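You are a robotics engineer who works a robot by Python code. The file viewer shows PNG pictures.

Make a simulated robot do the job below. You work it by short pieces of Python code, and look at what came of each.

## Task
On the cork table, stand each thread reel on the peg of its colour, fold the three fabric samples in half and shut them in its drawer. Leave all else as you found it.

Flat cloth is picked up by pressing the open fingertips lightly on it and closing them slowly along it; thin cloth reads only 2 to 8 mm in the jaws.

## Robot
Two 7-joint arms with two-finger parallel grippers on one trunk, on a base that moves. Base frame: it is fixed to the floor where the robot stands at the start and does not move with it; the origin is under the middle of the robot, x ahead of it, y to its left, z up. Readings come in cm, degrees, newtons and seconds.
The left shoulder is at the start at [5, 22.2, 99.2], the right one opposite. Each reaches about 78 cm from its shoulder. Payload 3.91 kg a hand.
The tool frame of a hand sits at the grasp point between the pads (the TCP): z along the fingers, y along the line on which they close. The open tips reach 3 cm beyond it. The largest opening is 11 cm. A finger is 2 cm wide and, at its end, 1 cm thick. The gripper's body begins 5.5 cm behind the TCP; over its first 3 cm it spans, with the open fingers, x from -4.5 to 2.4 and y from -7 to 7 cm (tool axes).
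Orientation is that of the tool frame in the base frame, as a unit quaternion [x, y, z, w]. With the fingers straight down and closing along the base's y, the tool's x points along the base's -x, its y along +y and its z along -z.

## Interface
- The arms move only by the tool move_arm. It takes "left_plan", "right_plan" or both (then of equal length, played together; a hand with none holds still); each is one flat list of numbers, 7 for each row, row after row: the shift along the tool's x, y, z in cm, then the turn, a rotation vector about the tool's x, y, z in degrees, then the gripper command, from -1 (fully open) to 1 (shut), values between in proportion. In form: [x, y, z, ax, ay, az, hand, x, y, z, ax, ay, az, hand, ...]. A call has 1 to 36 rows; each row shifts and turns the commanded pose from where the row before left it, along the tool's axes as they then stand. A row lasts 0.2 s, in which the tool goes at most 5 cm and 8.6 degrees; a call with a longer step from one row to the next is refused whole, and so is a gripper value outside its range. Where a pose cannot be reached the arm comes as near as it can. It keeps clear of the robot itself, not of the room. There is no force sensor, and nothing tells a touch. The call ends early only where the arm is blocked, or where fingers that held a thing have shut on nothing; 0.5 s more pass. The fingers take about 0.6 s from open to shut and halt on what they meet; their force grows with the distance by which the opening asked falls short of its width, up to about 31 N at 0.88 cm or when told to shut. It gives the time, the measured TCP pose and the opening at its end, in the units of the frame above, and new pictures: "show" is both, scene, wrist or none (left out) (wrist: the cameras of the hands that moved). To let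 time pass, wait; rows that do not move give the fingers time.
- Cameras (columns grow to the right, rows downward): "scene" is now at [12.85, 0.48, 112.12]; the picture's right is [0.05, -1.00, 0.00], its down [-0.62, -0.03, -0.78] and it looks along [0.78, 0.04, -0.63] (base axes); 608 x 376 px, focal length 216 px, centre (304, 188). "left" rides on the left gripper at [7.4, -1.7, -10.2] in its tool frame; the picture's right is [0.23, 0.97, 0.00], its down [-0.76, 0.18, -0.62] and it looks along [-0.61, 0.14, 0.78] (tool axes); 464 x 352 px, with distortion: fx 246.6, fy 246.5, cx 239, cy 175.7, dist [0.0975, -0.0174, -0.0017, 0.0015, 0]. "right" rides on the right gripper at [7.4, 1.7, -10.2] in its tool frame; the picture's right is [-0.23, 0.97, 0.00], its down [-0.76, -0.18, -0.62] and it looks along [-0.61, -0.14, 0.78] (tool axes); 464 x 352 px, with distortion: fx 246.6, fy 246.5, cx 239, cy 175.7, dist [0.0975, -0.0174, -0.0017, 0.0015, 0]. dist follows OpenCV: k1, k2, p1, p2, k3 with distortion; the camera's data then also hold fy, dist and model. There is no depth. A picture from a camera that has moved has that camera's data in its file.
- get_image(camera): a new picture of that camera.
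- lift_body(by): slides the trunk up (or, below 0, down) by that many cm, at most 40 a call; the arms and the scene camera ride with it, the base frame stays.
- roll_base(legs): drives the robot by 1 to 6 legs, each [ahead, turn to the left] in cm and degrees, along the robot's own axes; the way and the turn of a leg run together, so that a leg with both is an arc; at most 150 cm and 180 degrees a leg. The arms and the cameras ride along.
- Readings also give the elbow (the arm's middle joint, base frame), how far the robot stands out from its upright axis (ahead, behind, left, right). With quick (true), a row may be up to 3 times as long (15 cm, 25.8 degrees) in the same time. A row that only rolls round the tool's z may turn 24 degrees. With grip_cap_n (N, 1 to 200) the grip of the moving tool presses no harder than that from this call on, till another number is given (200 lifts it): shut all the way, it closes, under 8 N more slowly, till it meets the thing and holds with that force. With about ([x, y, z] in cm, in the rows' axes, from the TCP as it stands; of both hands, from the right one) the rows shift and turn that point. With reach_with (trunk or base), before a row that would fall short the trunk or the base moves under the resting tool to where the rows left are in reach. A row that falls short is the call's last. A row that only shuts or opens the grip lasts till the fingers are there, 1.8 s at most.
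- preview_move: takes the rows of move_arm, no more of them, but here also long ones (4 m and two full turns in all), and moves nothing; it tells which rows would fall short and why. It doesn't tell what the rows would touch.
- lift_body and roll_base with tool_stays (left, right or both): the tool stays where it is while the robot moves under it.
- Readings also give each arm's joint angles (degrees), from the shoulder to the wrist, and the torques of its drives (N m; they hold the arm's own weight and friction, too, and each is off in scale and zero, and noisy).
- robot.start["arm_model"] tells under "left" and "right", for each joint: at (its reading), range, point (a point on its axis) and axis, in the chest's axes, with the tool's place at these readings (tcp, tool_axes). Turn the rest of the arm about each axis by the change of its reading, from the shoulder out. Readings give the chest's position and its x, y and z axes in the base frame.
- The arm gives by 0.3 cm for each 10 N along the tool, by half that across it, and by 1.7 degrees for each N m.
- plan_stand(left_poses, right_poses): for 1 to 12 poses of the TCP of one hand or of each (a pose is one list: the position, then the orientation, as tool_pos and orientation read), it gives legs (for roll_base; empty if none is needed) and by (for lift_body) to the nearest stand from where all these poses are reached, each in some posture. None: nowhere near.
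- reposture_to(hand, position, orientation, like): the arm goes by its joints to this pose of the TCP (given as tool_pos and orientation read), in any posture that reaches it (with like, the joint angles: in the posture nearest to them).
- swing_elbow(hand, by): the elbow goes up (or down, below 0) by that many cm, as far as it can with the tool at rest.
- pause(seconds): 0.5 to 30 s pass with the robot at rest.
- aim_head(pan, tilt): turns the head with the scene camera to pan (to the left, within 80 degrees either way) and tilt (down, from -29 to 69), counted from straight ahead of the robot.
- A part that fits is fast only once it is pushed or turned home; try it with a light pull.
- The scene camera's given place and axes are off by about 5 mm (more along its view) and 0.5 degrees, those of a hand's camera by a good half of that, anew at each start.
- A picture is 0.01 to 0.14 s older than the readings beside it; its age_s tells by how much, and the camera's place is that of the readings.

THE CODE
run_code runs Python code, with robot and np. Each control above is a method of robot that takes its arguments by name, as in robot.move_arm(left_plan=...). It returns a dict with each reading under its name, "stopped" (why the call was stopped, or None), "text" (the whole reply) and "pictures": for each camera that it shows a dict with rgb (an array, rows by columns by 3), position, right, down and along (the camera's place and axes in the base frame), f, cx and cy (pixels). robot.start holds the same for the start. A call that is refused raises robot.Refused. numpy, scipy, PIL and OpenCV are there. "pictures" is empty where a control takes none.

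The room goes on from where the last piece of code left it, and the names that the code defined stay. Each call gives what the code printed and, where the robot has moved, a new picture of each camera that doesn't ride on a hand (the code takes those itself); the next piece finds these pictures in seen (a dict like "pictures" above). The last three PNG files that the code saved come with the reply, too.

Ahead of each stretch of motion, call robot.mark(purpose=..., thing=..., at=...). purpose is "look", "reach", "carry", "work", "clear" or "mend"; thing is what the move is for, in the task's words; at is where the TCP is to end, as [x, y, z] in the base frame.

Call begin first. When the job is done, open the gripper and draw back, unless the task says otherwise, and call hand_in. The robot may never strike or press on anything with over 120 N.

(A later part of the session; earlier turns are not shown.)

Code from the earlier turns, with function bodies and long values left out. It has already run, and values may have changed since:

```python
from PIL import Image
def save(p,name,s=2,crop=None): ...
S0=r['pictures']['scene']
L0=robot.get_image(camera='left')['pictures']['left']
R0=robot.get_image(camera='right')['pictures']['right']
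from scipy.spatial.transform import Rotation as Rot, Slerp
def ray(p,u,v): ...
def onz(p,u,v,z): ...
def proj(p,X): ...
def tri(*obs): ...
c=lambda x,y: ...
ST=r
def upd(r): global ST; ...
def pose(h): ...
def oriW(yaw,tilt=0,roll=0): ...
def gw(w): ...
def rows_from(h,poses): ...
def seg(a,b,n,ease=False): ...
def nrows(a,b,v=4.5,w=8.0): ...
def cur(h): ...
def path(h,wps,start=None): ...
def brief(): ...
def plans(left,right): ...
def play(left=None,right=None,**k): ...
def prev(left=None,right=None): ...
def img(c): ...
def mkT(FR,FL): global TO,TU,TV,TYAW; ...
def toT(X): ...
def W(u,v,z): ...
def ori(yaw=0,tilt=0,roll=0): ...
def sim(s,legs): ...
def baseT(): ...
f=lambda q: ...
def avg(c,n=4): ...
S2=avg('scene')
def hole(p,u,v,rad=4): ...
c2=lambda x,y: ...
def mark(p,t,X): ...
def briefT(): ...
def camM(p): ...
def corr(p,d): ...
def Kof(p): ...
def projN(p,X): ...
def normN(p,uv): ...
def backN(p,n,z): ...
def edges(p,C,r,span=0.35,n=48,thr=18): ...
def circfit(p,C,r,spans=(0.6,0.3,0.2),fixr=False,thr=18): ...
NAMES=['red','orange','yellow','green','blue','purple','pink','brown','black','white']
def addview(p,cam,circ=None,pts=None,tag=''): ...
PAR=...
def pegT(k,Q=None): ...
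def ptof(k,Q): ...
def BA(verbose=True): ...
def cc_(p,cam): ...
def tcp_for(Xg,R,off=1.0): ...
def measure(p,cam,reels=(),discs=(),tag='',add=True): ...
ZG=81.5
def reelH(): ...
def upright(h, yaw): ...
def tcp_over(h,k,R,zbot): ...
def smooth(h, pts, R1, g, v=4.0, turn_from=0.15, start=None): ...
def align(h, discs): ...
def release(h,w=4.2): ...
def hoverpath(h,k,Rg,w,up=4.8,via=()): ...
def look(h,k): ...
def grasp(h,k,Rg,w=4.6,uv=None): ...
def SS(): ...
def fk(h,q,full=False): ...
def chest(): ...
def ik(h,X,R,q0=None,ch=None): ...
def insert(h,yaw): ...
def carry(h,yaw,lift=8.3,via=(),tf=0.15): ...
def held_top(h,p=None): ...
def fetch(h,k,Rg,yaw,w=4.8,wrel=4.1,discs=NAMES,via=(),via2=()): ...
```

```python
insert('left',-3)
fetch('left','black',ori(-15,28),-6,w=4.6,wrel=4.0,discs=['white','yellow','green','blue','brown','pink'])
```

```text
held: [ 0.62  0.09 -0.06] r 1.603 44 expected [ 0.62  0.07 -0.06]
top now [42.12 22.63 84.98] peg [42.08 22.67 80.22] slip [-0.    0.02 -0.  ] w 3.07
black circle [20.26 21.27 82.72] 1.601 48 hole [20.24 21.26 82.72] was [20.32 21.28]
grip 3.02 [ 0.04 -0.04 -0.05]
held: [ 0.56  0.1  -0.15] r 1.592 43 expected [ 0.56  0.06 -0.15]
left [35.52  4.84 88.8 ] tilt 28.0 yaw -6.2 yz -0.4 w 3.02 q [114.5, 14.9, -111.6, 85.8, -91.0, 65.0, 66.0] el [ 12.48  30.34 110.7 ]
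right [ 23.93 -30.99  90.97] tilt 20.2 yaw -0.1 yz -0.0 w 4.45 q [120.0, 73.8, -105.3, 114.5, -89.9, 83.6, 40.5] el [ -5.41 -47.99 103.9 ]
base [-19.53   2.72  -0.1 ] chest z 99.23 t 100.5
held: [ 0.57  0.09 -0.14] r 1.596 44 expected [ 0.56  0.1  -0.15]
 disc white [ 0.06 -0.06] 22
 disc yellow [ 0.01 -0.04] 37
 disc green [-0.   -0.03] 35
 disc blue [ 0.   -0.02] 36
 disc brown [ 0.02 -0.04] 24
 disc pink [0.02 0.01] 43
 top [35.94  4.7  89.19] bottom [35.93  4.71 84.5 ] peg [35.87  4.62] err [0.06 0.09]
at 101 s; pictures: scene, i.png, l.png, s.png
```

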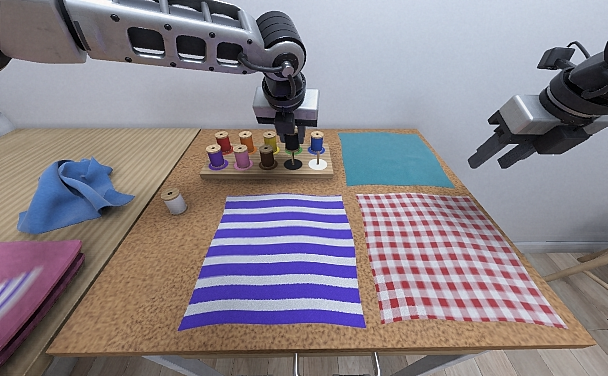

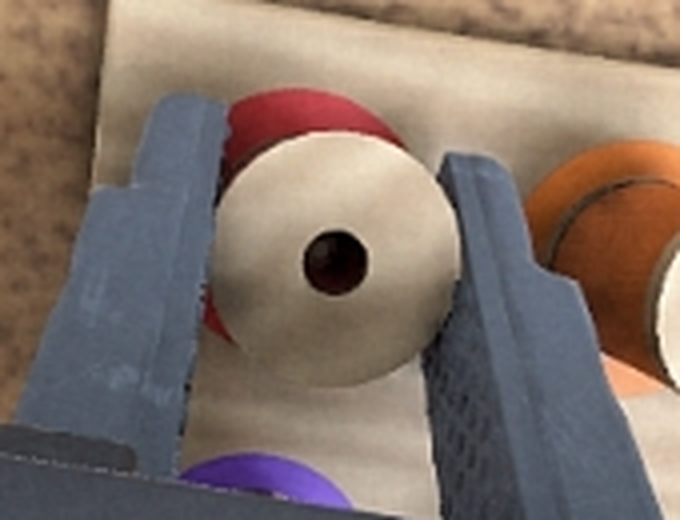

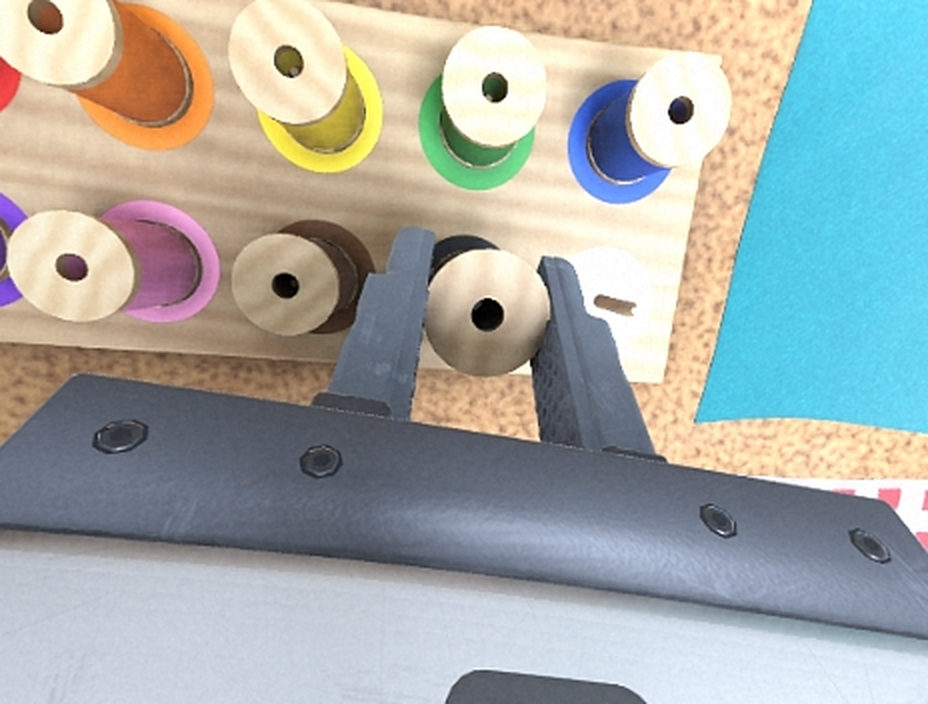

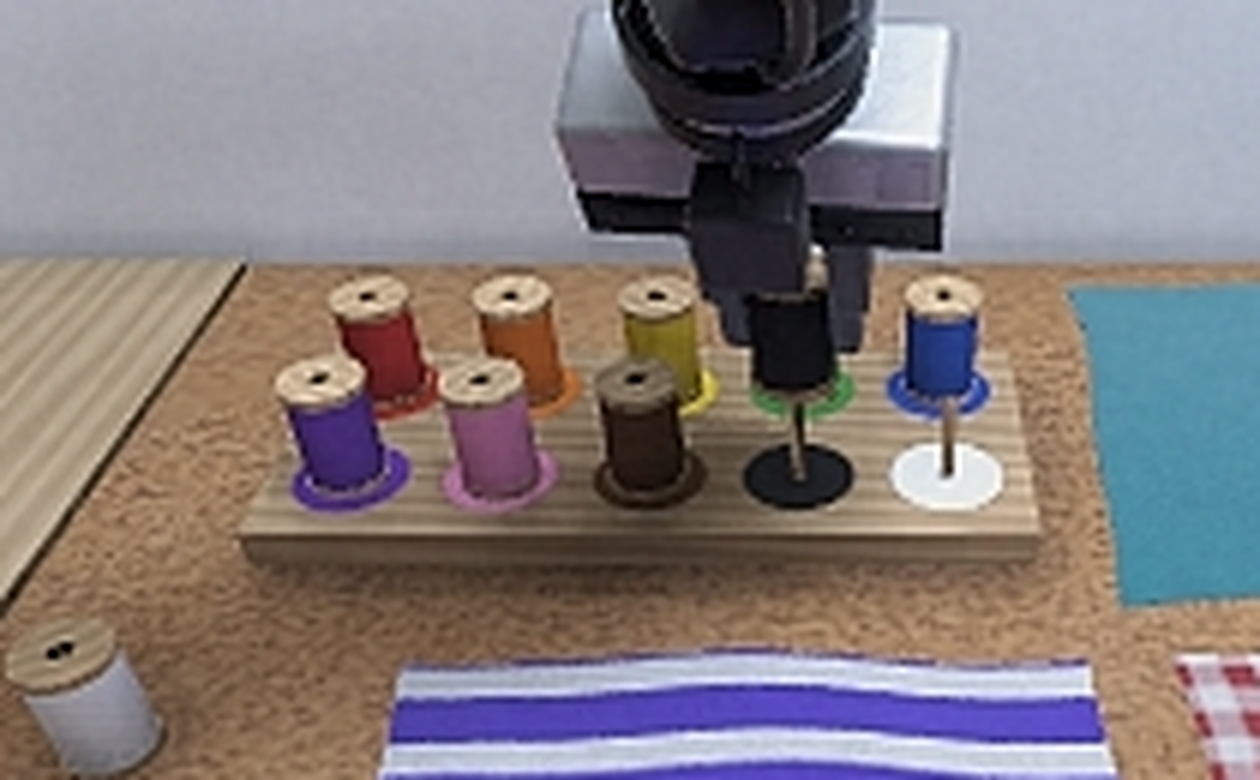

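```python
insert('left',-6)
fetch('left','white',ori(-12,28),-8,w=4.8,wrel=4.0,discs=['black','yellow','green','blue','brown'])
```

```text
held: [ 0.56  0.09 -0.15] r 1.602 42 expected [ 0.57  0.09 -0.14]
top now [35.89  4.61 84.99] peg [35.86  4.65 80.22] slip [-0.01  0.   -0.  ] w 3.02
white circle [22.99 27.54 82.72] 1.601 47 hole [22.98 27.53 82.72] was [23.02 27.54]
grip 3.1 [ 0.05 -0.06 -0.01]
held: [ 0.51  0.1  -0.13] r 1.599 44 expected [ 0.52  0.04 -0.12]
left [35.51 -1.17 88.83] tilt 28.4 yaw -8.1 yz 0.2 w 3.1 q [112.4, 5.5, -109.0, 77.6, -90.2, 66.0, 65.8] el [ 13.36  25.43 109.8 ]
right [ 23.93 -30.99  90.97] tilt 20.2 yaw -0.1 yz -0.0 w 4.45 q [120.2, 73.7, -105.2, 114.4, -89.8, 83.8, 40.4] el [ -5.41 -47.99 103.8 ]
base [-19.53   2.72  -0.1 ] chest z 99.11 t 110.7
held: [ 0.52  0.1  -0.12] r 1.598 47 expected [ 0.51  0.1  -0.13]
 disc black [ 0.01 -0.05] 25
 disc yellow [ 0.01 -0.05] 35
 disc green [-0.01 -0.06] 35
 disc blue [-0.01 -0.04] 31
 disc brown [ 0.01 -0.05] 39
 top [35.9  -1.33 89.19] bottom [35.91 -1.34 84.49] peg [35.92 -1.38] err [-0.01  0.05]
at 111 s; pictures: scene, i.png, l.png, s.png
```

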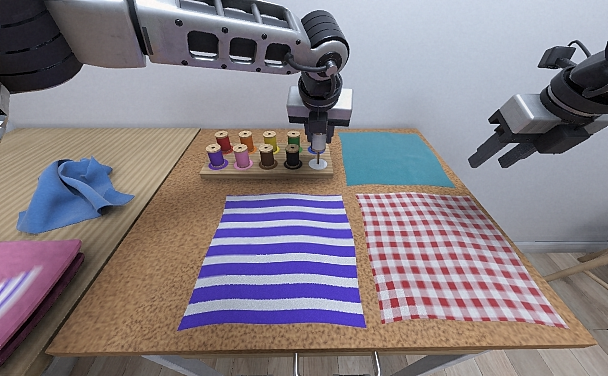

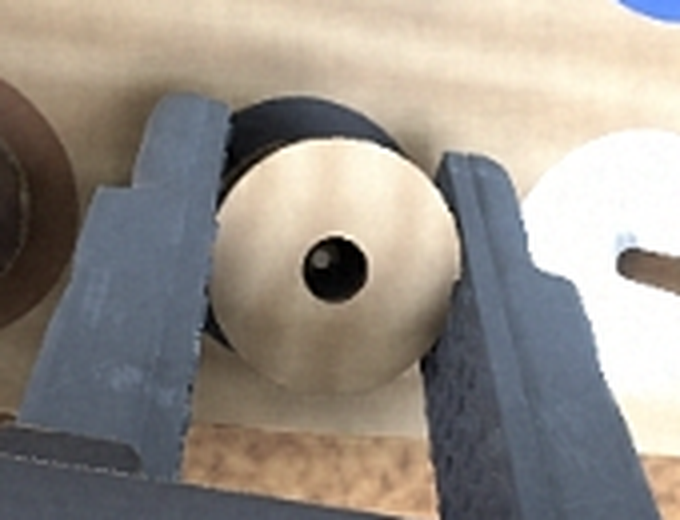

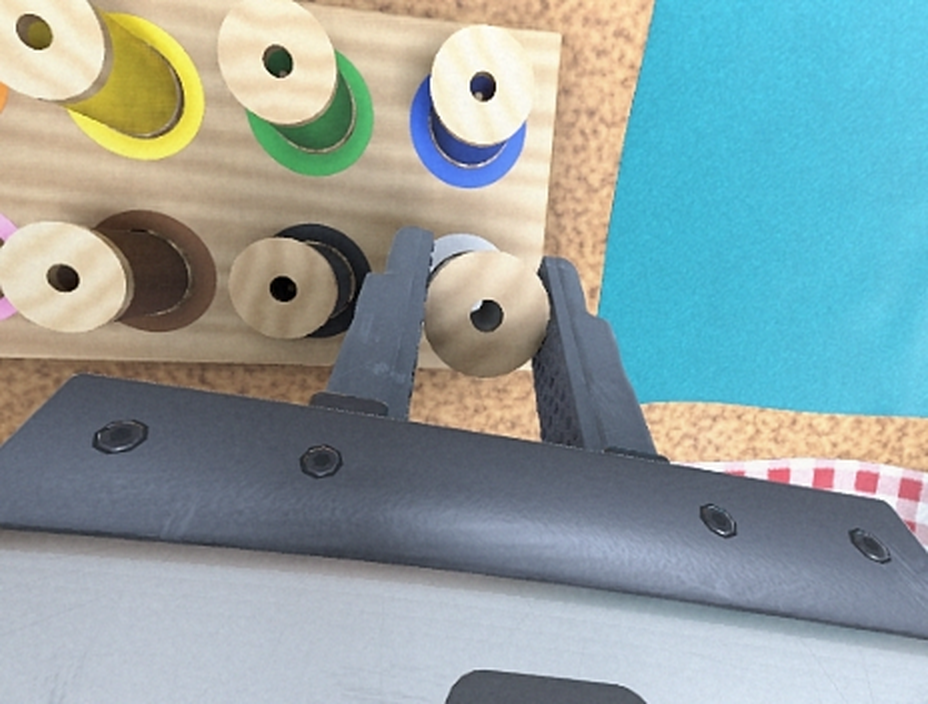

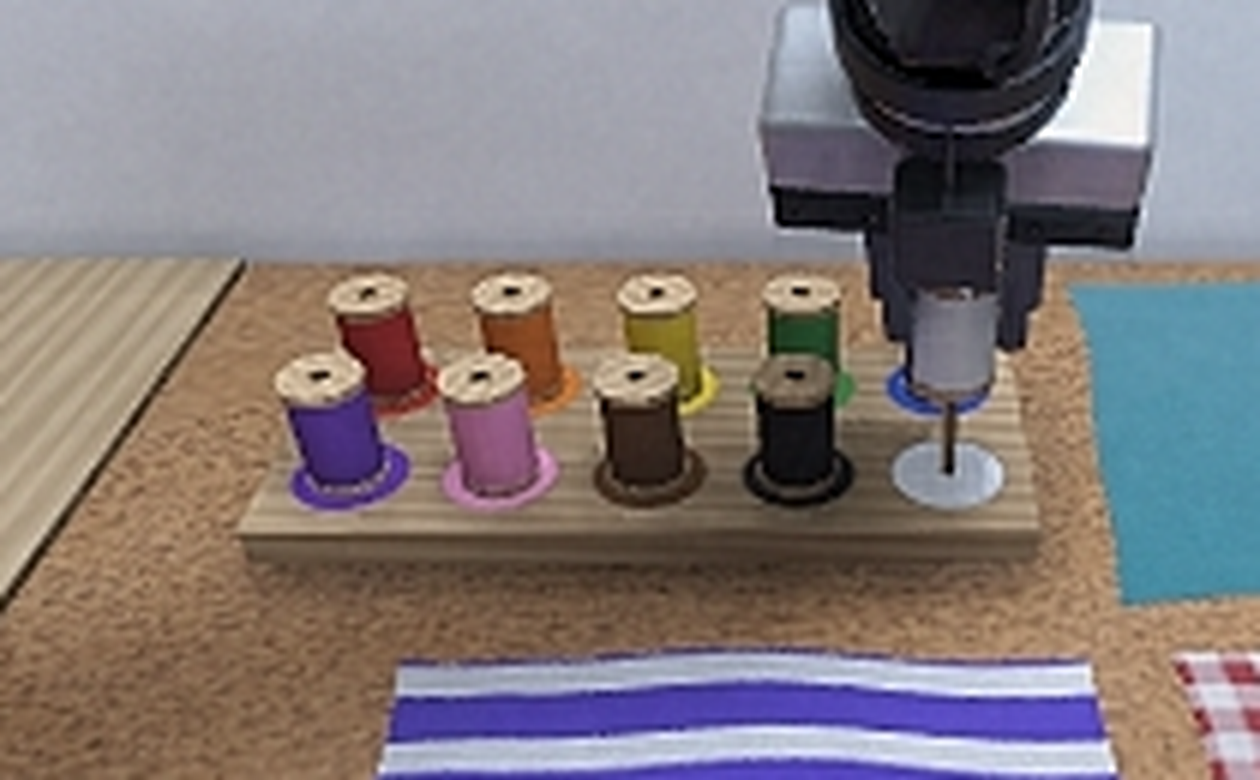

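```python
insert('left',-8)
q=cc_(S2,'scene')
CP=dict(t=[(868,465),(1138,469),(1043,335),(845,332)],s=[(444,826),(915,819),(853,488),(567,490)],g=[(955,809),(1421,821),(1172,491),(891,486)])
CL={k:np.array([toT(onz(q,a/2.5,b/2.5,78.15))[:2] for a,b in v]) for k,v in CP.items()}
for k in CL: print(k,CL[k].tolist().__repr__()[:0],CL[k].round(1).tolist(),np.linalg.norm(CL[k]-np.roll(CL[k],1,0),axis=1))
def chT(u,v,hd,z=99.2): return W(u,v,z),Rot.from_euler('z',TYAW+hd,degrees=True)
def tip(u,v,z,R):
    # TCP for which the lowest fingertip edge is at (u,v,z)
    t=np.arccos(-R.apply([0,0,1])[2]);return W(u,v,z)-R.apply([0,0,3.0])+np.array([0,0,np.sin(t)*0.9])
def test(st,tasks):
    ch=chT(*st);out=[]
    for n,h,u,v,z,t in tasks:
        R=ori(0,t);q,e,el=ik(h,tip(u,v,z,R),R,q0=[115,30,-105,90,-90,70,50],ch=ch);out.append(f"{n}:{e} j2={q[1]:.0f} j4={q[3]:.0f}")
    print(st,' | '.join(out))
tasks=[('gLf','left',26.5,-12.5,78,25),('gRf','right',26,-31.5,78,25),('gLn','left',3,-11.5,78,0),('gRn','right',3,-30.5,78,0),('sLf','left',26.5,16.5,78,25),('sRf','right',26.5,-3.5,78,25),('sLn','left',3,16.5,78,0),('sRn','right',3,-3.5,78,0),('tL','left',32,-11,78,30),('tR','right',31.5,-30,78,30)]
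for st in [(-19.5,2.7,0),(-25,2.7,0),(-25,3,-12),(-28,-5,0),(-28,-7,0)]: test(st,tasks)
```

```text
held: [ 0.52  0.1  -0.12] r 1.6 43 expected [ 0.52  0.1  -0.12]
top now [35.96 -1.35 84.95] peg [35.91 -1.33 80.22] slip [-0. -0. -0.] w 3.1
t  [[30.3, -7.9], [29.8, -32.7], [54.8, -33.7], [55.4, -8.8]] [25.13 24.75 25.02 24.88]
s  [[1.7, 18.8], [2.0, -6.2], [27.3, -6.1], [27.0, 18.9]] [25.25 25.01 25.29 25.03]
g  [[2.5, -8.4], [1.8, -33.3], [27.0, -34.2], [27.5, -9.5]] [25.1  24.9  25.14 24.64]
(-19.5, 2.7, 0) gLf:0.0 j2=-16 j4=74 | gRf:0.0 j2=78 j4=118 | gLn:0.0 j2=-17 j4=101 | gRn:0.9 j2=103 j4=144 | sLf:0.0 j2=41 j4=120 | sRf:0.0 j2=26 j4=113 | sLn:1.8 j2=38 j4=144 | sRn:0.0 j2=22 j4=140 | tL:0.0 j2=-14 j4=69 | tR:0.0 j2=69 j4=111
(-25, 2.7, 0) gLf:0.0 j2=-18 j4=60 | gRf:0.0 j2=68 j4=106 | gLn:0.0 j2=-14 j4=93 | gRn:0.0 j2=92 j4=136 | sLf:0.0 j2=37 j4=107 | sRf:0.0 j2=23 j4=101 | sLn:0.0 j2=44 j4=138 | sRn:0.0 j2=25 j4=131 | tL:0.0 j2=-18 j4=51 | tR:0.0 j2=60 j4=97
(-25, 3, -12) gLf:0.0 j2=-2 j4=75 | gRf:0.0 j2=48 j4=93 | gLn:0.0 j2=-3 j4=103 | gRn:0.0 j2=69 j4=127 | sLf:0.0 j2=55 j4=118 | sRf:0.0 j2=7 j4=88 | sLn:1.49 j2=53 j4=144 | sRn:0.0 j2=14 j4=121 | tL:0.0 j2=-0 j4=70 | tR:0.0 j2=40 j4=83
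(-28, -5, 0) gLf:0.0 j2=-4 j4=71 | gRf:0.0 j2=54 j4=102 | gLn:0.0 j2=1 j4=105 | gRn:0.0 j2=71 j4=135 | sLf:0.0 j2=46 j4=101 | sRf:0.0 j2=7 j4=82 | sLn:0.0 j2=62 j4=135 | sRn:0.0 j2=11 j4=114 | tL:0.0 j2=-4 j4=62 | tR:0.0 j2=46 j4=92
(-28, -7, 0) gLf:0.0 j2=-0 j4=75 | gRf:0.0 j2=51 j4=102 | gLn:0.0 j2=5 j4=109 | gRn:0.0 j2=66 j4=135 | sLf:0.0 j2=49 j4=101 | sRf:0.0 j2=4 j4=79 | sLn:0.0 j2=66 j4=135 | sRn:0.0 j2=7 j4=111 | tL:0.0 j2=-1 j4=66 | tR:0.0 j2=44 j4=92
at 112 s; pictures: scene, i.png
```

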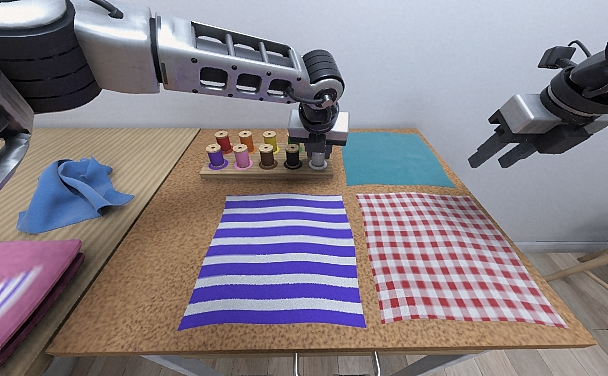

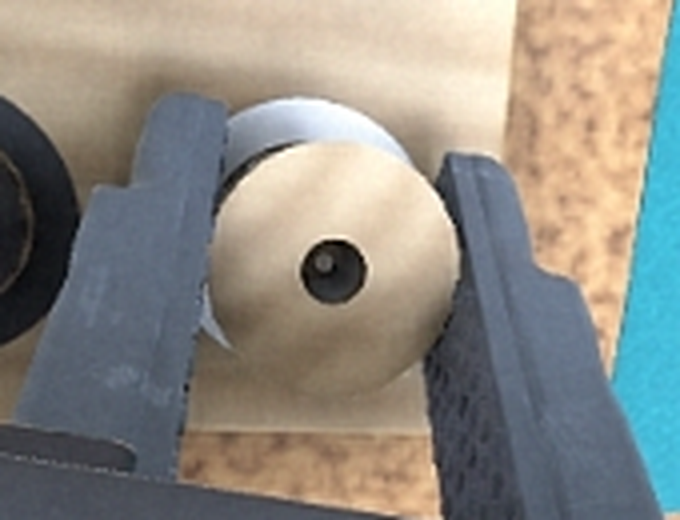

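```python
release('left',4.1)
p,R=pose('left');play(path('left',[(p+[0,0,6],R,gw(4.5),3.0)]))
mark('reach','checked fabric sample',W(21,-10,90.5))
r=upd(robot.roll_base(legs=[[-13,-10]]));briefT()
S3=avg('scene');L13=avg('left',2);R7=avg('right',2);save(S3,'s.png',2.5);save(L13,'l.png');save(R7,'r.png')
```

```text
left [21.41 -9.57 90.65] tilt 27.8 yaw -18.2 yz 0.3 w 4.49 q [113.2, 5.6, -107.0, 76.2, -88.7, 68.3, 63.7] el [  4.07  20.57 110.3 ]
right [  4.81 -36.92  90.92] tilt 20.2 yaw -10.1 yz -0.0 w 4.45 q [120.1, 73.8, -105.2, 114.5, -89.9, 83.7, 40.5] el [-26.97 -48.58 103.8 ]
base [-32.31   3.56 -10.1 ] chest z 99.11 t 115.2
at 115 s; pictures: scene, s.png, l.png, r.png
```

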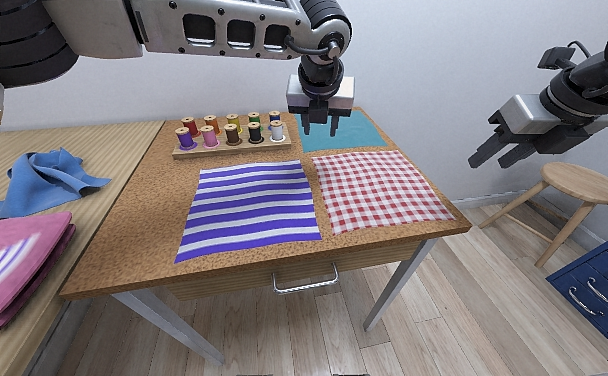

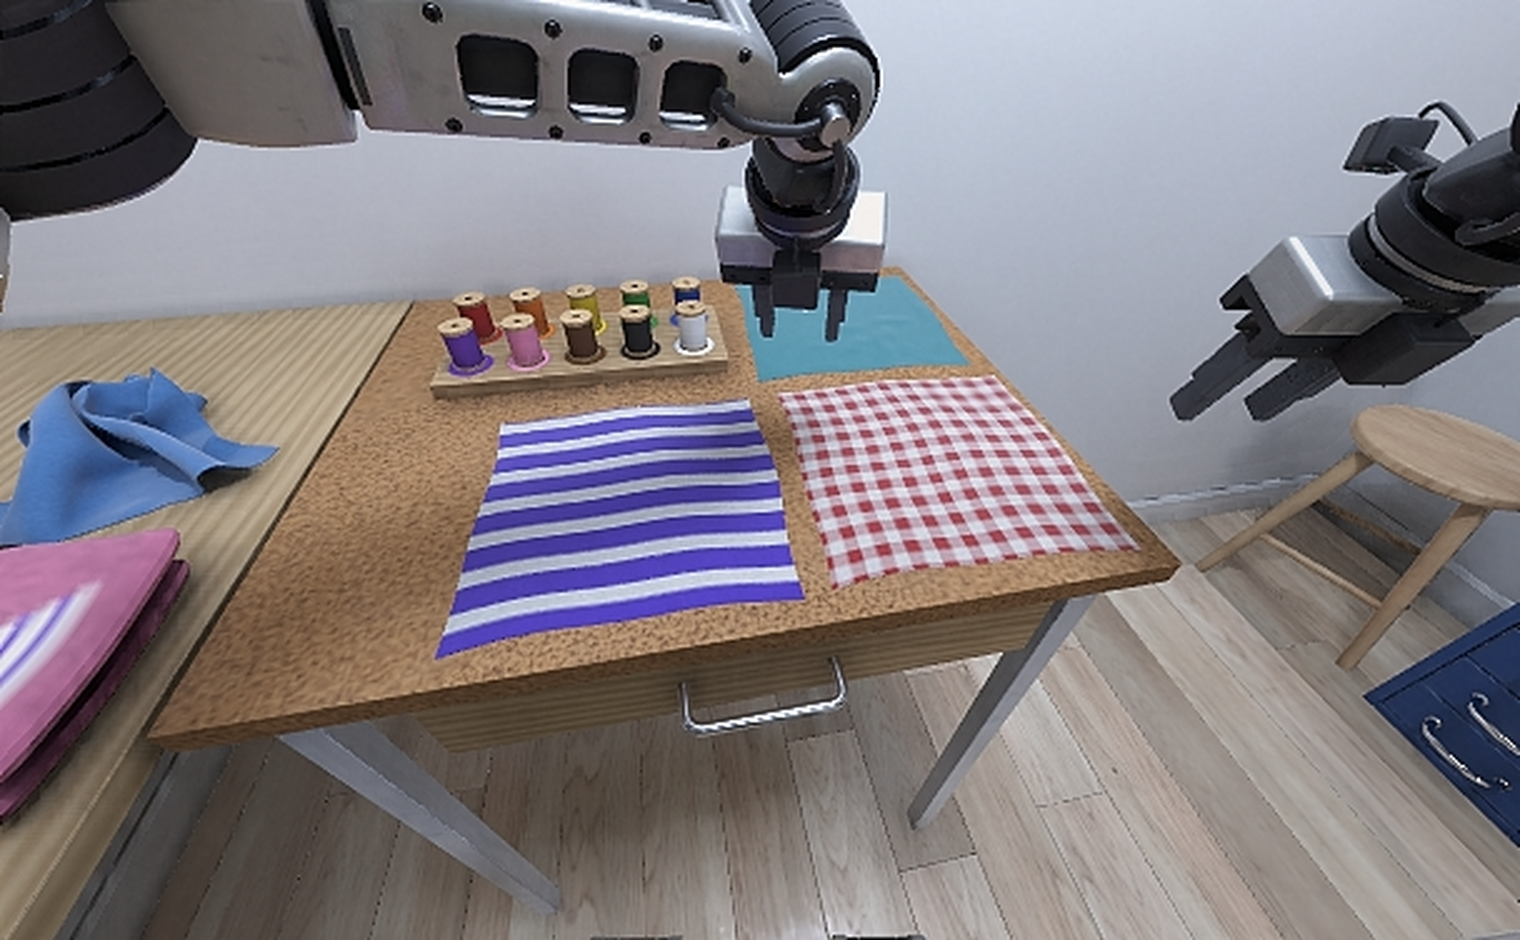

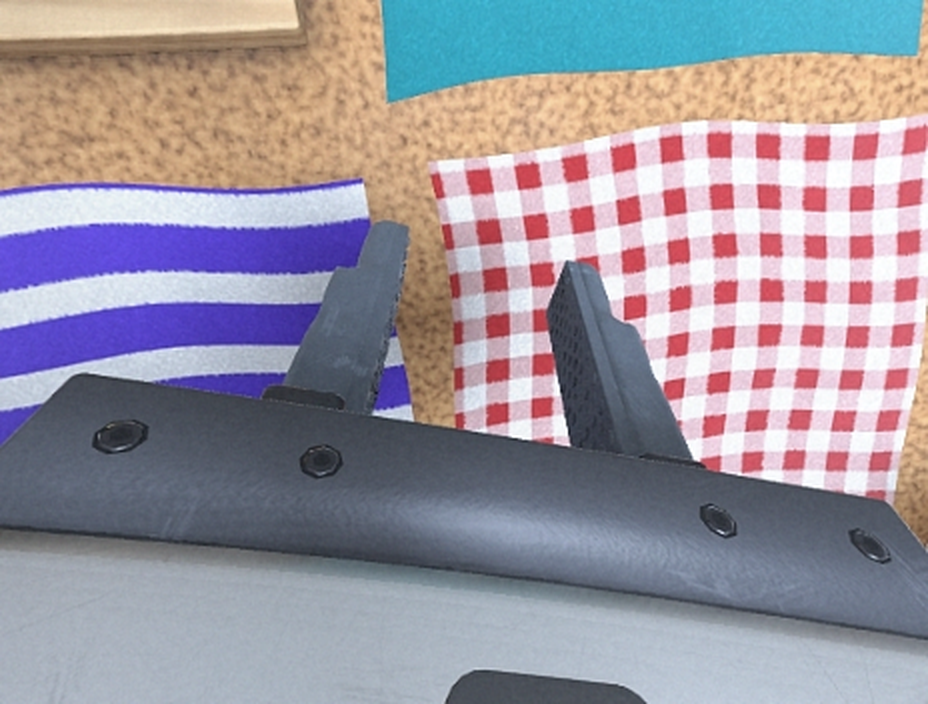

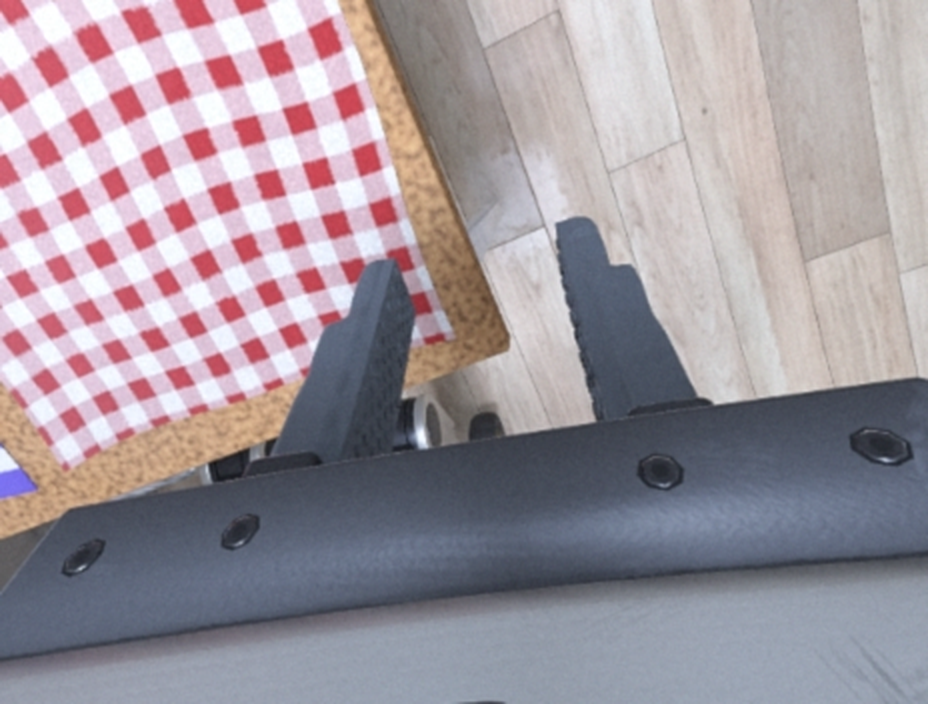

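```python
qs=cc_(S3,'scene');ql=cc_(L13,'left');qr=cc_(R7,'right');q2=cc_(S2,'scene')
def T_(q,a,b,s,z=78.15): return toT(onz(q,a/s,b/s,z))[:2]
print('scene g',[T_(qs,*x,2.5) for x in [(835,587),(1139,548),(997,376),(779,394)]],CL['g'])
print('scene s',[T_(qs,*x,2.5) for x in [(436,657),(805,599),(749,400),(501,424)]])
print('right g1,g2,s2,FR',[T_(qr,*x,2) for x in [(67,471),(455,340),(37,491),(510,349)]])
print('left g4,s3,t1,t2',[T_(ql,*x,2) for x in [(428,161),(362,178),(388,103),(918,53)]])
for n,o in dict(g1=[(qs,835/2.5,587/2.5),(qr,67/2,471/2),(q2,955/2.5,809/2.5)],g2=[(qs,1139/2.5,548/2.5),(qr,455/2,340/2),(q2,1421/2.5,821/2.5)],g4=[(qs,779/2.5,394/2.5),(ql,214,80.5),(q2,891/2.5,486/2.5)],t1=[(qs,758/2.5,381/2.5),(ql,194,51.5),(q2,868/2.5,465/2.5)],FR=[(qs,1180/2.5,566/2.5),(qr,255,174.5),(q2,1489/2.5,861/2.5)]).items():
    X,e=tri(*o);print(n,toT(X),e)
# handle
for n,o in dict(rootL=[(qs,682/2.5,684/2.5),(cc_(S0,'scene'),*c(555,617)),(cc_(L0,'left'),170,168)],rootR=[(qs,834/2.5,658/2.5),(cc_(S0,'scene'),*c(752,670)),(cc_(L0,'left'),75,124)],bendL=[(qs,690/2.5,731/2.5),(cc_(S0,'scene'),*c(538,650)),(cc_(L0,'left'),177,149)],bendR=[(qs,842/2.5,701/2.5),(cc_(S0,'scene'),*c(738,706)),(cc_(L0,'left'),80,103)],lowL=[(qs,449/2.5,752/2.5),(cc_(L0,'left'),271,197)],lowR=[(qs,1028/2.5,648/2.5),(cc_(S0,'scene'),*c(1090,826)),(cc_(R0,'right'),264.5,132)]).items():
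    X,e=tri(*o);print(n,toT(X),e)
```

```text
scene g [array([ 2.6 , -8.56]), array([  2.  , -33.22]), array([ 26.92, -34.45]), array([27.61, -9.53])] [[  2.47  -8.44]
 [  1.85 -33.33]
 [ 26.97 -34.18]
 [ 27.55  -9.54]]
scene s [array([ 1.83, 18.82]), array([ 1.98, -6.14]), array([27.06, -6.17]), array([27.17, 18.86])]
right g1,g2,s2,FR [array([ 2.24, -8.55]), array([  1.47, -33.12]), array([ 1.74, -6.06]), array([ -0.04, -35.64])]
left g4,s3,t1,t2 [array([27.49, -9.26]), array([27.02, -6.11]), array([30.03, -7.8 ]), array([ 29.51, -32.79])]
g1 [ 2.4  -8.5  78.23] [0.13, 0.18, 0.1]
g2 [  1.72 -33.07  78.41] [0.16, 0.22, 0.06]
g4 [27.42 -9.41 78.3 ] [0.08, 0.16, 0.08]
t1 [29.95 -7.76 78.48] [0.11, 0.05, 0.06]
FR [  0.03 -35.53  77.87] [0.09, 0.16, 0.1]
rootL [ 1.17  3.63 70.01] [0.16, 0.12, 0.26]
rootR [ 0.79 -8.55 70.7 ] [0.24, 0.11, 0.27]
bendL [-2.79  3.08 70.74] [0.06, 0.3, 0.31]
bendR [-2.54 -8.48 70.85] [0.13, 0.27, 0.17]
lowL [ 1.65 23.35 63.99] [0.29, 0.29]
lowR [  0.75 -27.2   66.78] [0.05, 0.05, 0.1]
at 115 s; pictures: none, as the robot has not moved
```

```python
SG={'left':1,'right':-1}
def sync(A,B):
    n=max(len(A),len(B));return A+[A[-1]]*(n-len(A)),B+[B[-1]]*(n-len(B))
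def resamp(h,P,n,start=None):
    Q=[start or cur(h)]+list(P);out=[]
    for i in range(1,n+1):
        s=i*len(P)/n;j=min(int(s),len(P)-1);f=s-j;a,b=Q[j],Q[j+1]
        out.append((a[0]+(b[0]-a[0])*f,a[1]*Rot.from_rotvec((a[1].inv()*b[1]).as_rotvec()*f),a[2]+(b[2]-a[2])*f))
    return out
def both(A,B):
    n=max(len(A),len(B));return resamp('left',A,n),resamp('right',B,n)
def ok(A,B):
    r=robot.preview_move(**plans(A,B));assert 'every row' in r['text'],r['text']
def press_paths(pts,Rs,w,zc,up=0):
    PP={};TT={}
    for h in ('left','right'):
        T=tip(*pts[h],zc,Rs[h]);TT[h]=T;p=pose(h)[0]
        PP[h]=smooth(h,([p+[0,0,up]] if up else [])+[T+[0,0,4.5],T+[0,0,2.0]],Rs[h],gw(w),4.2,0.15 if up else 0)
    A,B=both(PP['left'],PP['right'])
    A+=[(TT['left']+[0,0,d],Rs['left'],gw(w)) for d in (0.9,0.35,0)];B+=[(TT['right']+[0,0,d],Rs['right'],gw(w)) for d in (0.9,0.35,0)]
    return A,B,TT
def wrists(s=2):
    a,b=avg('left',2),avg('right',2);Image.fromarray(np.hstack([a['rgb'][:260],b['rgb'][:260]])).resize((int(928*1.7),int(260*1.7)),Image.LANCZOS).save('w.png');return a,b
Rs={'left':ori(-35,15),'right':ori(35,15)}
pts={'left':(2.35+3.0,-8.55-3.2),'right':(1.7+3.0,-33.2+3.1)}
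A,B,TT=press_paths(pts,Rs,4.5,77.85);ok(A,B)
mark('reach','checked fabric sample',TT['left'])
tq0={h:np.array(ST[h+'_joint torques']) for h in SG}
play(A,B);briefT()
for h in SG: print(h,'off',toT(pose(h)[0])-toT(TT[h]),ST[h+'_joint torques'])
wrists();save(img('scene'),'s.png',5,(270,110,530,270))
```

```text
left [  4.67 -11.31  81.28] tilt 15.1 yaw -35.1 yz -0.0 w 4.49 q [109.1, 2.3, -107.5, 99.9, -88.2, 65.8, 72.4] el [  4.42  18.78 108.4 ]
right [  4.05 -30.5   81.29] tilt 15.2 yaw 35.0 yz 0.2 w 4.45 q [108.0, 70.2, -110.1, 116.8, -86.2, 69.3, 0.4] el [-24.61 -48.34 102.2 ]
base [-32.37   3.56 -10.2 ] chest z 99.17 t 117.4
left off [-0.05 -0.    0.3 ] [9.78, 1.09, 1.42, 0.33, 0.05, -0.3, 0.03]
right off [-0.02  0.05  0.31] [5.71, -1.95, 2.9, -1.44, -0.45, -0.09, -0.01]
at 117 s; pictures: scene, w.png, s.png
```

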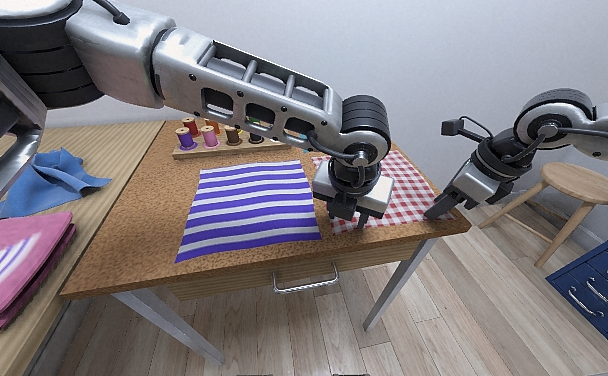

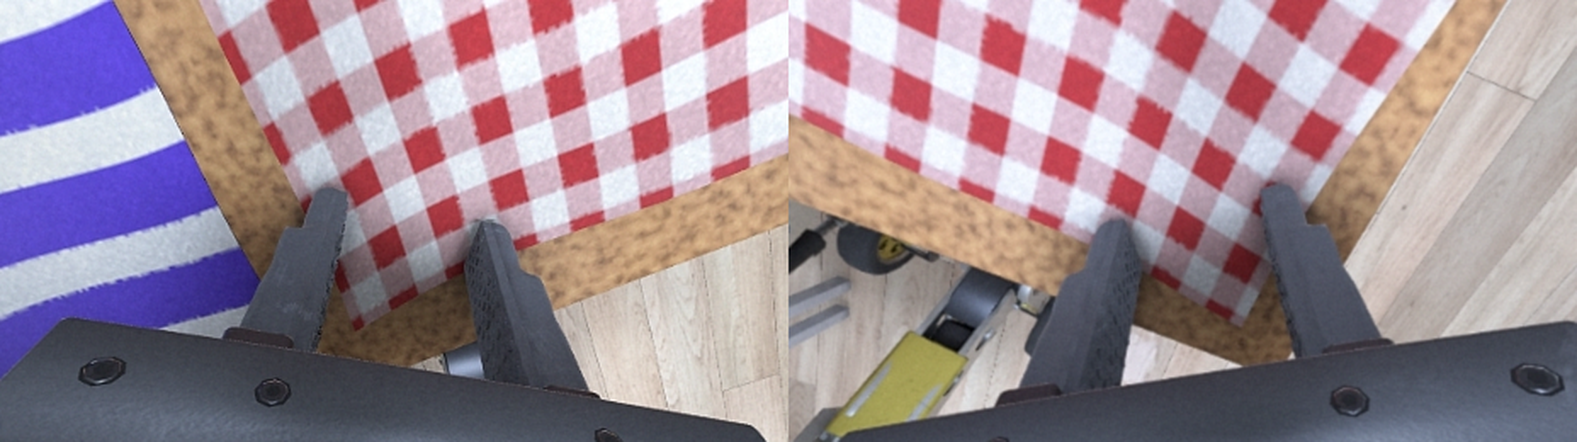

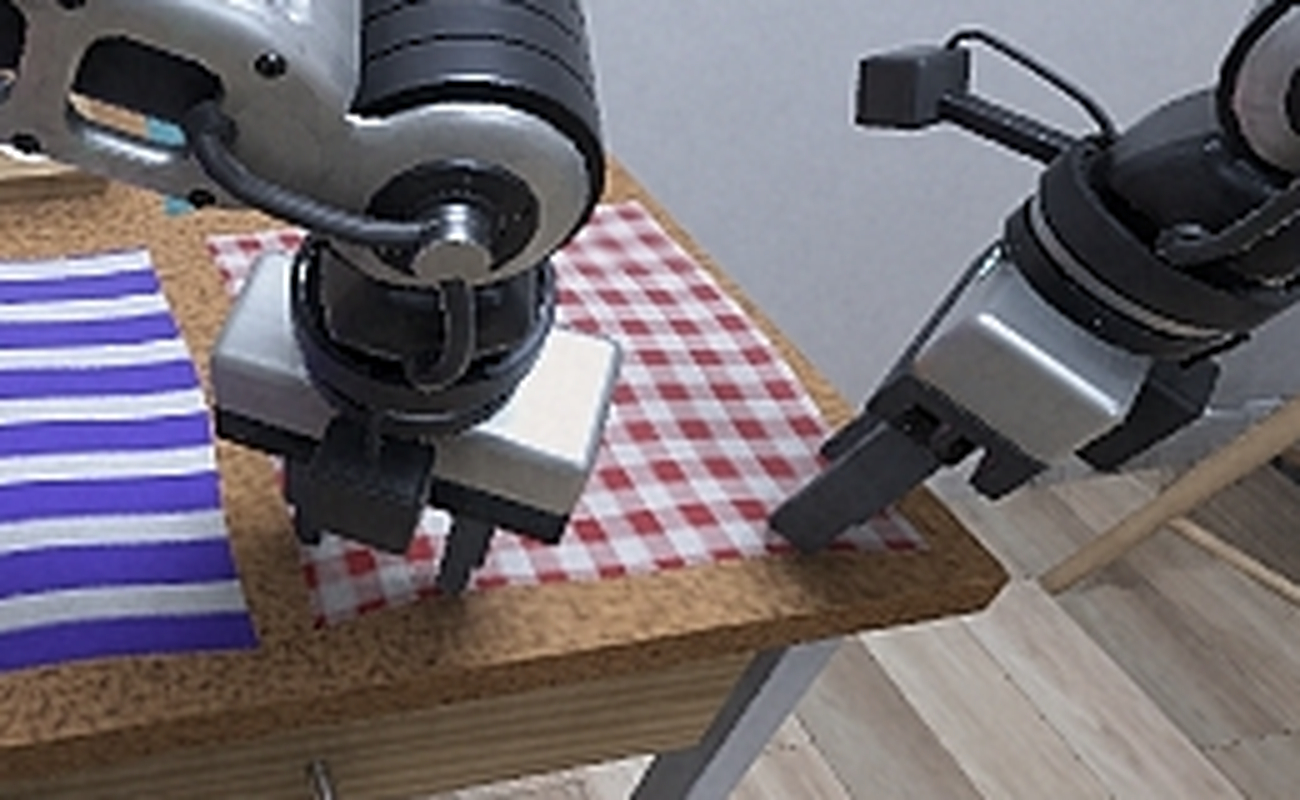

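```python
def pinch(w0,inward,dz=-0.12,hands=('left','right'),du=0):
    PP={}
    ws=list(np.arange(w0-0.55,1.25,-0.55))
    for h in hands:
        p,R=pose(h);P=[]
        for w in ws+[0.3,0.3,0.3]:
            f=(w0-w)/(w0-0.3);P.append((p+np.r_[-SG[h]*inward*f*TV+du*f*TU,dz],R,gw(w) if w>1 else 1.0))
        PP[h]=P
    play(PP.get('left'),PP.get('right'),grip_cap_n=25)
    for h in hands: print(h,'w',ST[h+'_grip_width'],'off',toT(pose(h)[0])-toT(PP[h][-1][0]),ST[h+'_joint torques'])
mark('work','checked fabric sample',pose('left')[0])
pinch(4.5,1.6);briefT()
wrists();save(img('scene'),'s.png',5,(270,110,530,270))
```

```text
left w 0.22 off [ 0.02 -0.02  0.11] [9.22, 0.31, 1.85, -0.05, 0.15, -0.49, -0.03]
right w 0.18 off [ 0.04 -0.12  0.12] [5.41, -3.71, 2.77, 1.03, 0.72, -0.18, 0.07]
left [  4.68 -12.92  81.27] tilt 15.0 yaw -34.9 yz -0.2 w 0.22 q [108.5, -0.8, -107.0, 96.0, -87.4, 66.6, 71.8] el [  4.17  17.18 108.  ]
right [  4.09 -29.02  81.29] tilt 14.9 yaw 35.2 yz 0.5 w 0.18 q [107.7, 68.2, -109.7, 118.1, -87.2, 69.3, 3.7] el [-23.54 -48.04 102.4 ]
base [-32.37   3.56 -10.2 ] chest z 99.14 t 119.1
at 119 s; pictures: scene, w.png, s.png
```

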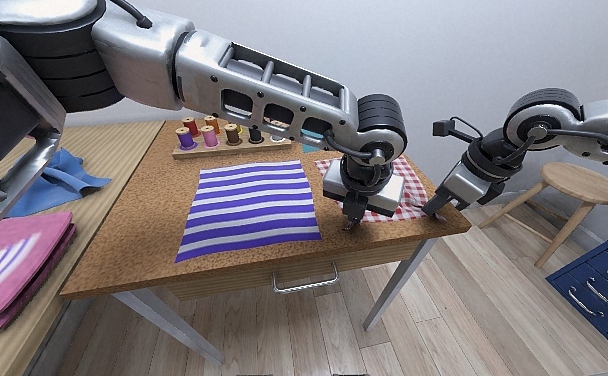

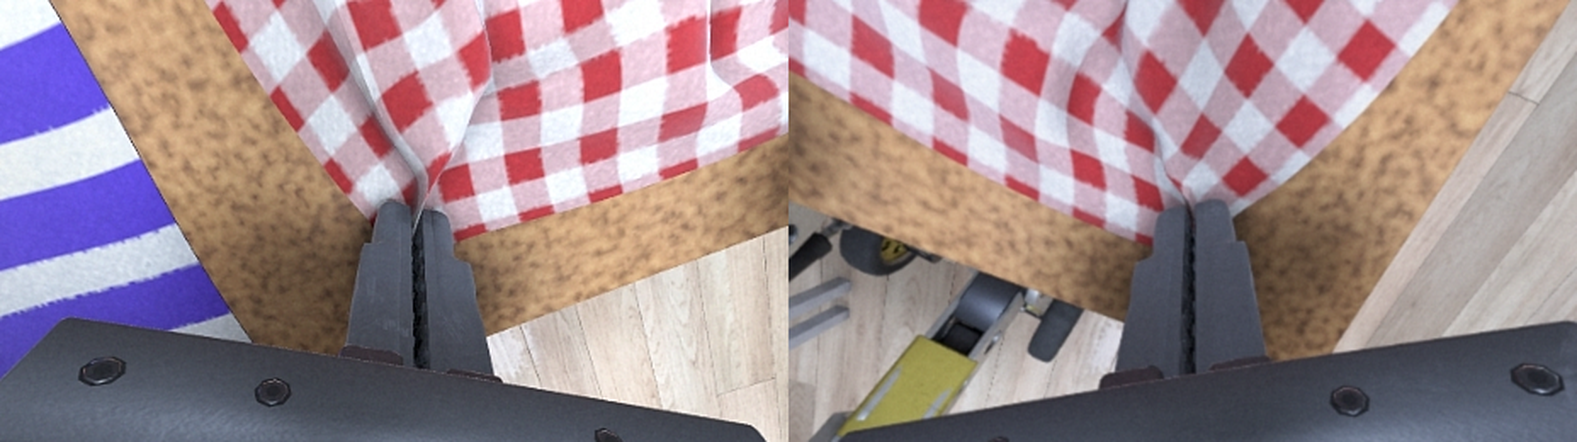

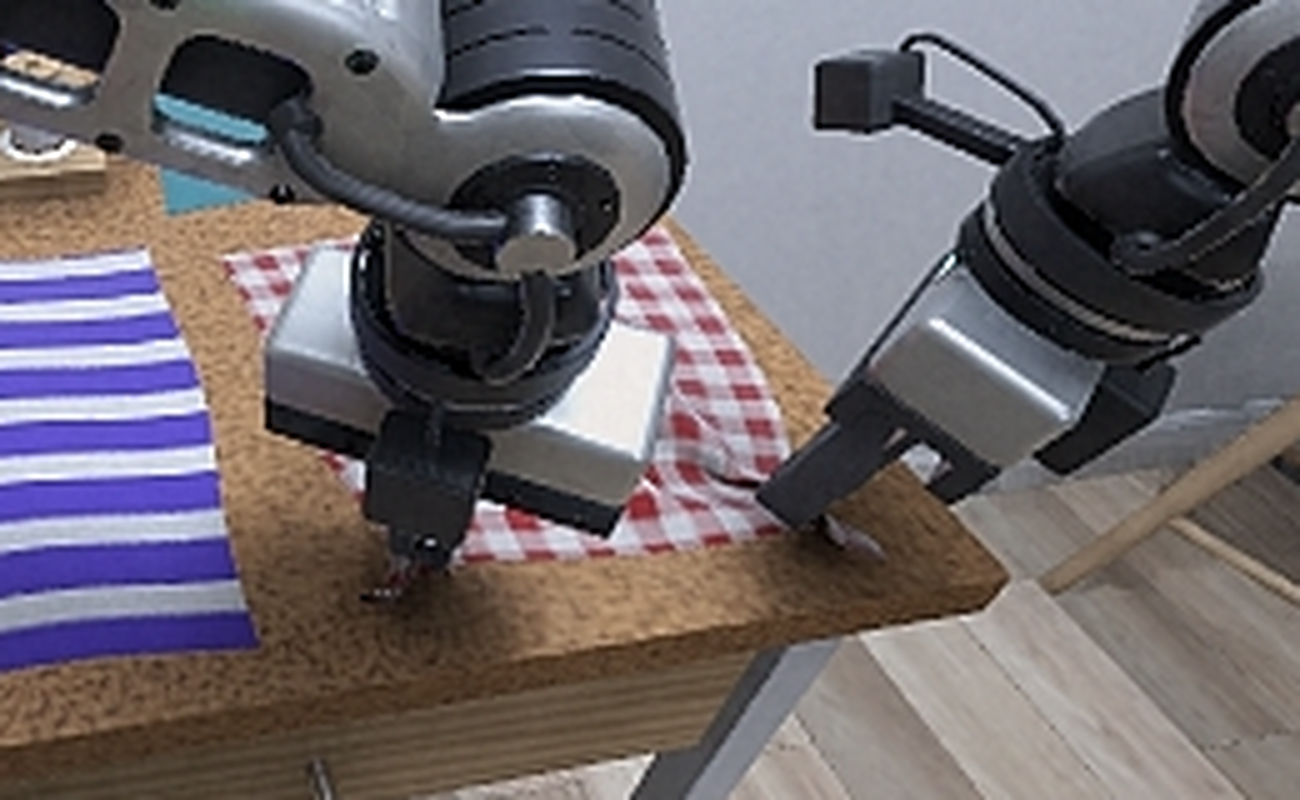

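```python
def tipof(h):
    p,R=pose(h);t=np.arccos(-R.apply([0,0,1])[2]);return toT(p+R.apply([0,0,3.0])-np.array([0,0,np.sin(t)*0.9]))
def pair(u,vc,half,z,yaw,tilt,g=1.0,skew=0.0):
    o={}
    for h in SG:
        R=ori(-SG[h]*yaw,tilt);o[h]=(tip(u+SG[h]*skew,vc+SG[h]*half,z,R),R,g)
    return o
def playpairs(L,**k):
    A=[x['left'] for x in L];B=[x['right'] for x in L];ok(A,B);return play(A,B,**k)
def lerp(keys,n):
    keys=np.array(keys,float);d=np.r_[0,np.cumsum(np.linalg.norm(np.diff(keys[:,[0,1,3]],axis=0),axis=1))]
    ts=np.arange(1,n+1)/n;ts=0.6*ts+0.4*(3*ts**2-2*ts**3)
    return [[np.interp(t*d[-1],d,keys[:,j]) for j in range(keys.shape[1])] for t in ts]
a,b=tipof('left'),tipof('right');print(a,b)
vc=(a[1]+b[1])/2;half=(a[1]-b[1])/2;u0=(a[0]+b[0])/2;sk=(a[0]-b[0])/2
K=lerp([[u0,vc,half,78.2,35,15,1,sk],[u0-0.7,vc,half,83,40,17,1,sk],[1.5,vc,half+0.1,93,60,20,1,0]],9)
playpairs([pair(*k) for k in K]);briefT();print(tipof('left'),tipof('right'))
wrists();S4=avg('scene',2);save(S4,'s.png',5,(270,90,530,270))
```

```text
[  5.32 -13.36  78.14] [  4.74 -28.6   78.16]
left [  1.02 -12.39  95.75] tilt 20.2 yaw -60.1 yz 0.4 w 0.2 q [118.1, 7.7, -89.4, 101.3, -75.9, 74.1, 45.7] el [  2.86  21.83 113.2 ]
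right [  0.91 -29.57  95.73] tilt 20.6 yaw 59.7 yz -0.2 w 0.18 q [120.9, 72.3, -97.1, 112.5, -62.8, 88.6, -26.2] el [-26.54 -48.31 104.6 ]
base [-32.37   3.56 -10.2 ] chest z 99.17 t 121.4
[  1.52 -13.3   92.62] [  1.44 -28.65  92.61]
at 122 s; pictures: scene, w.png, s.png
```

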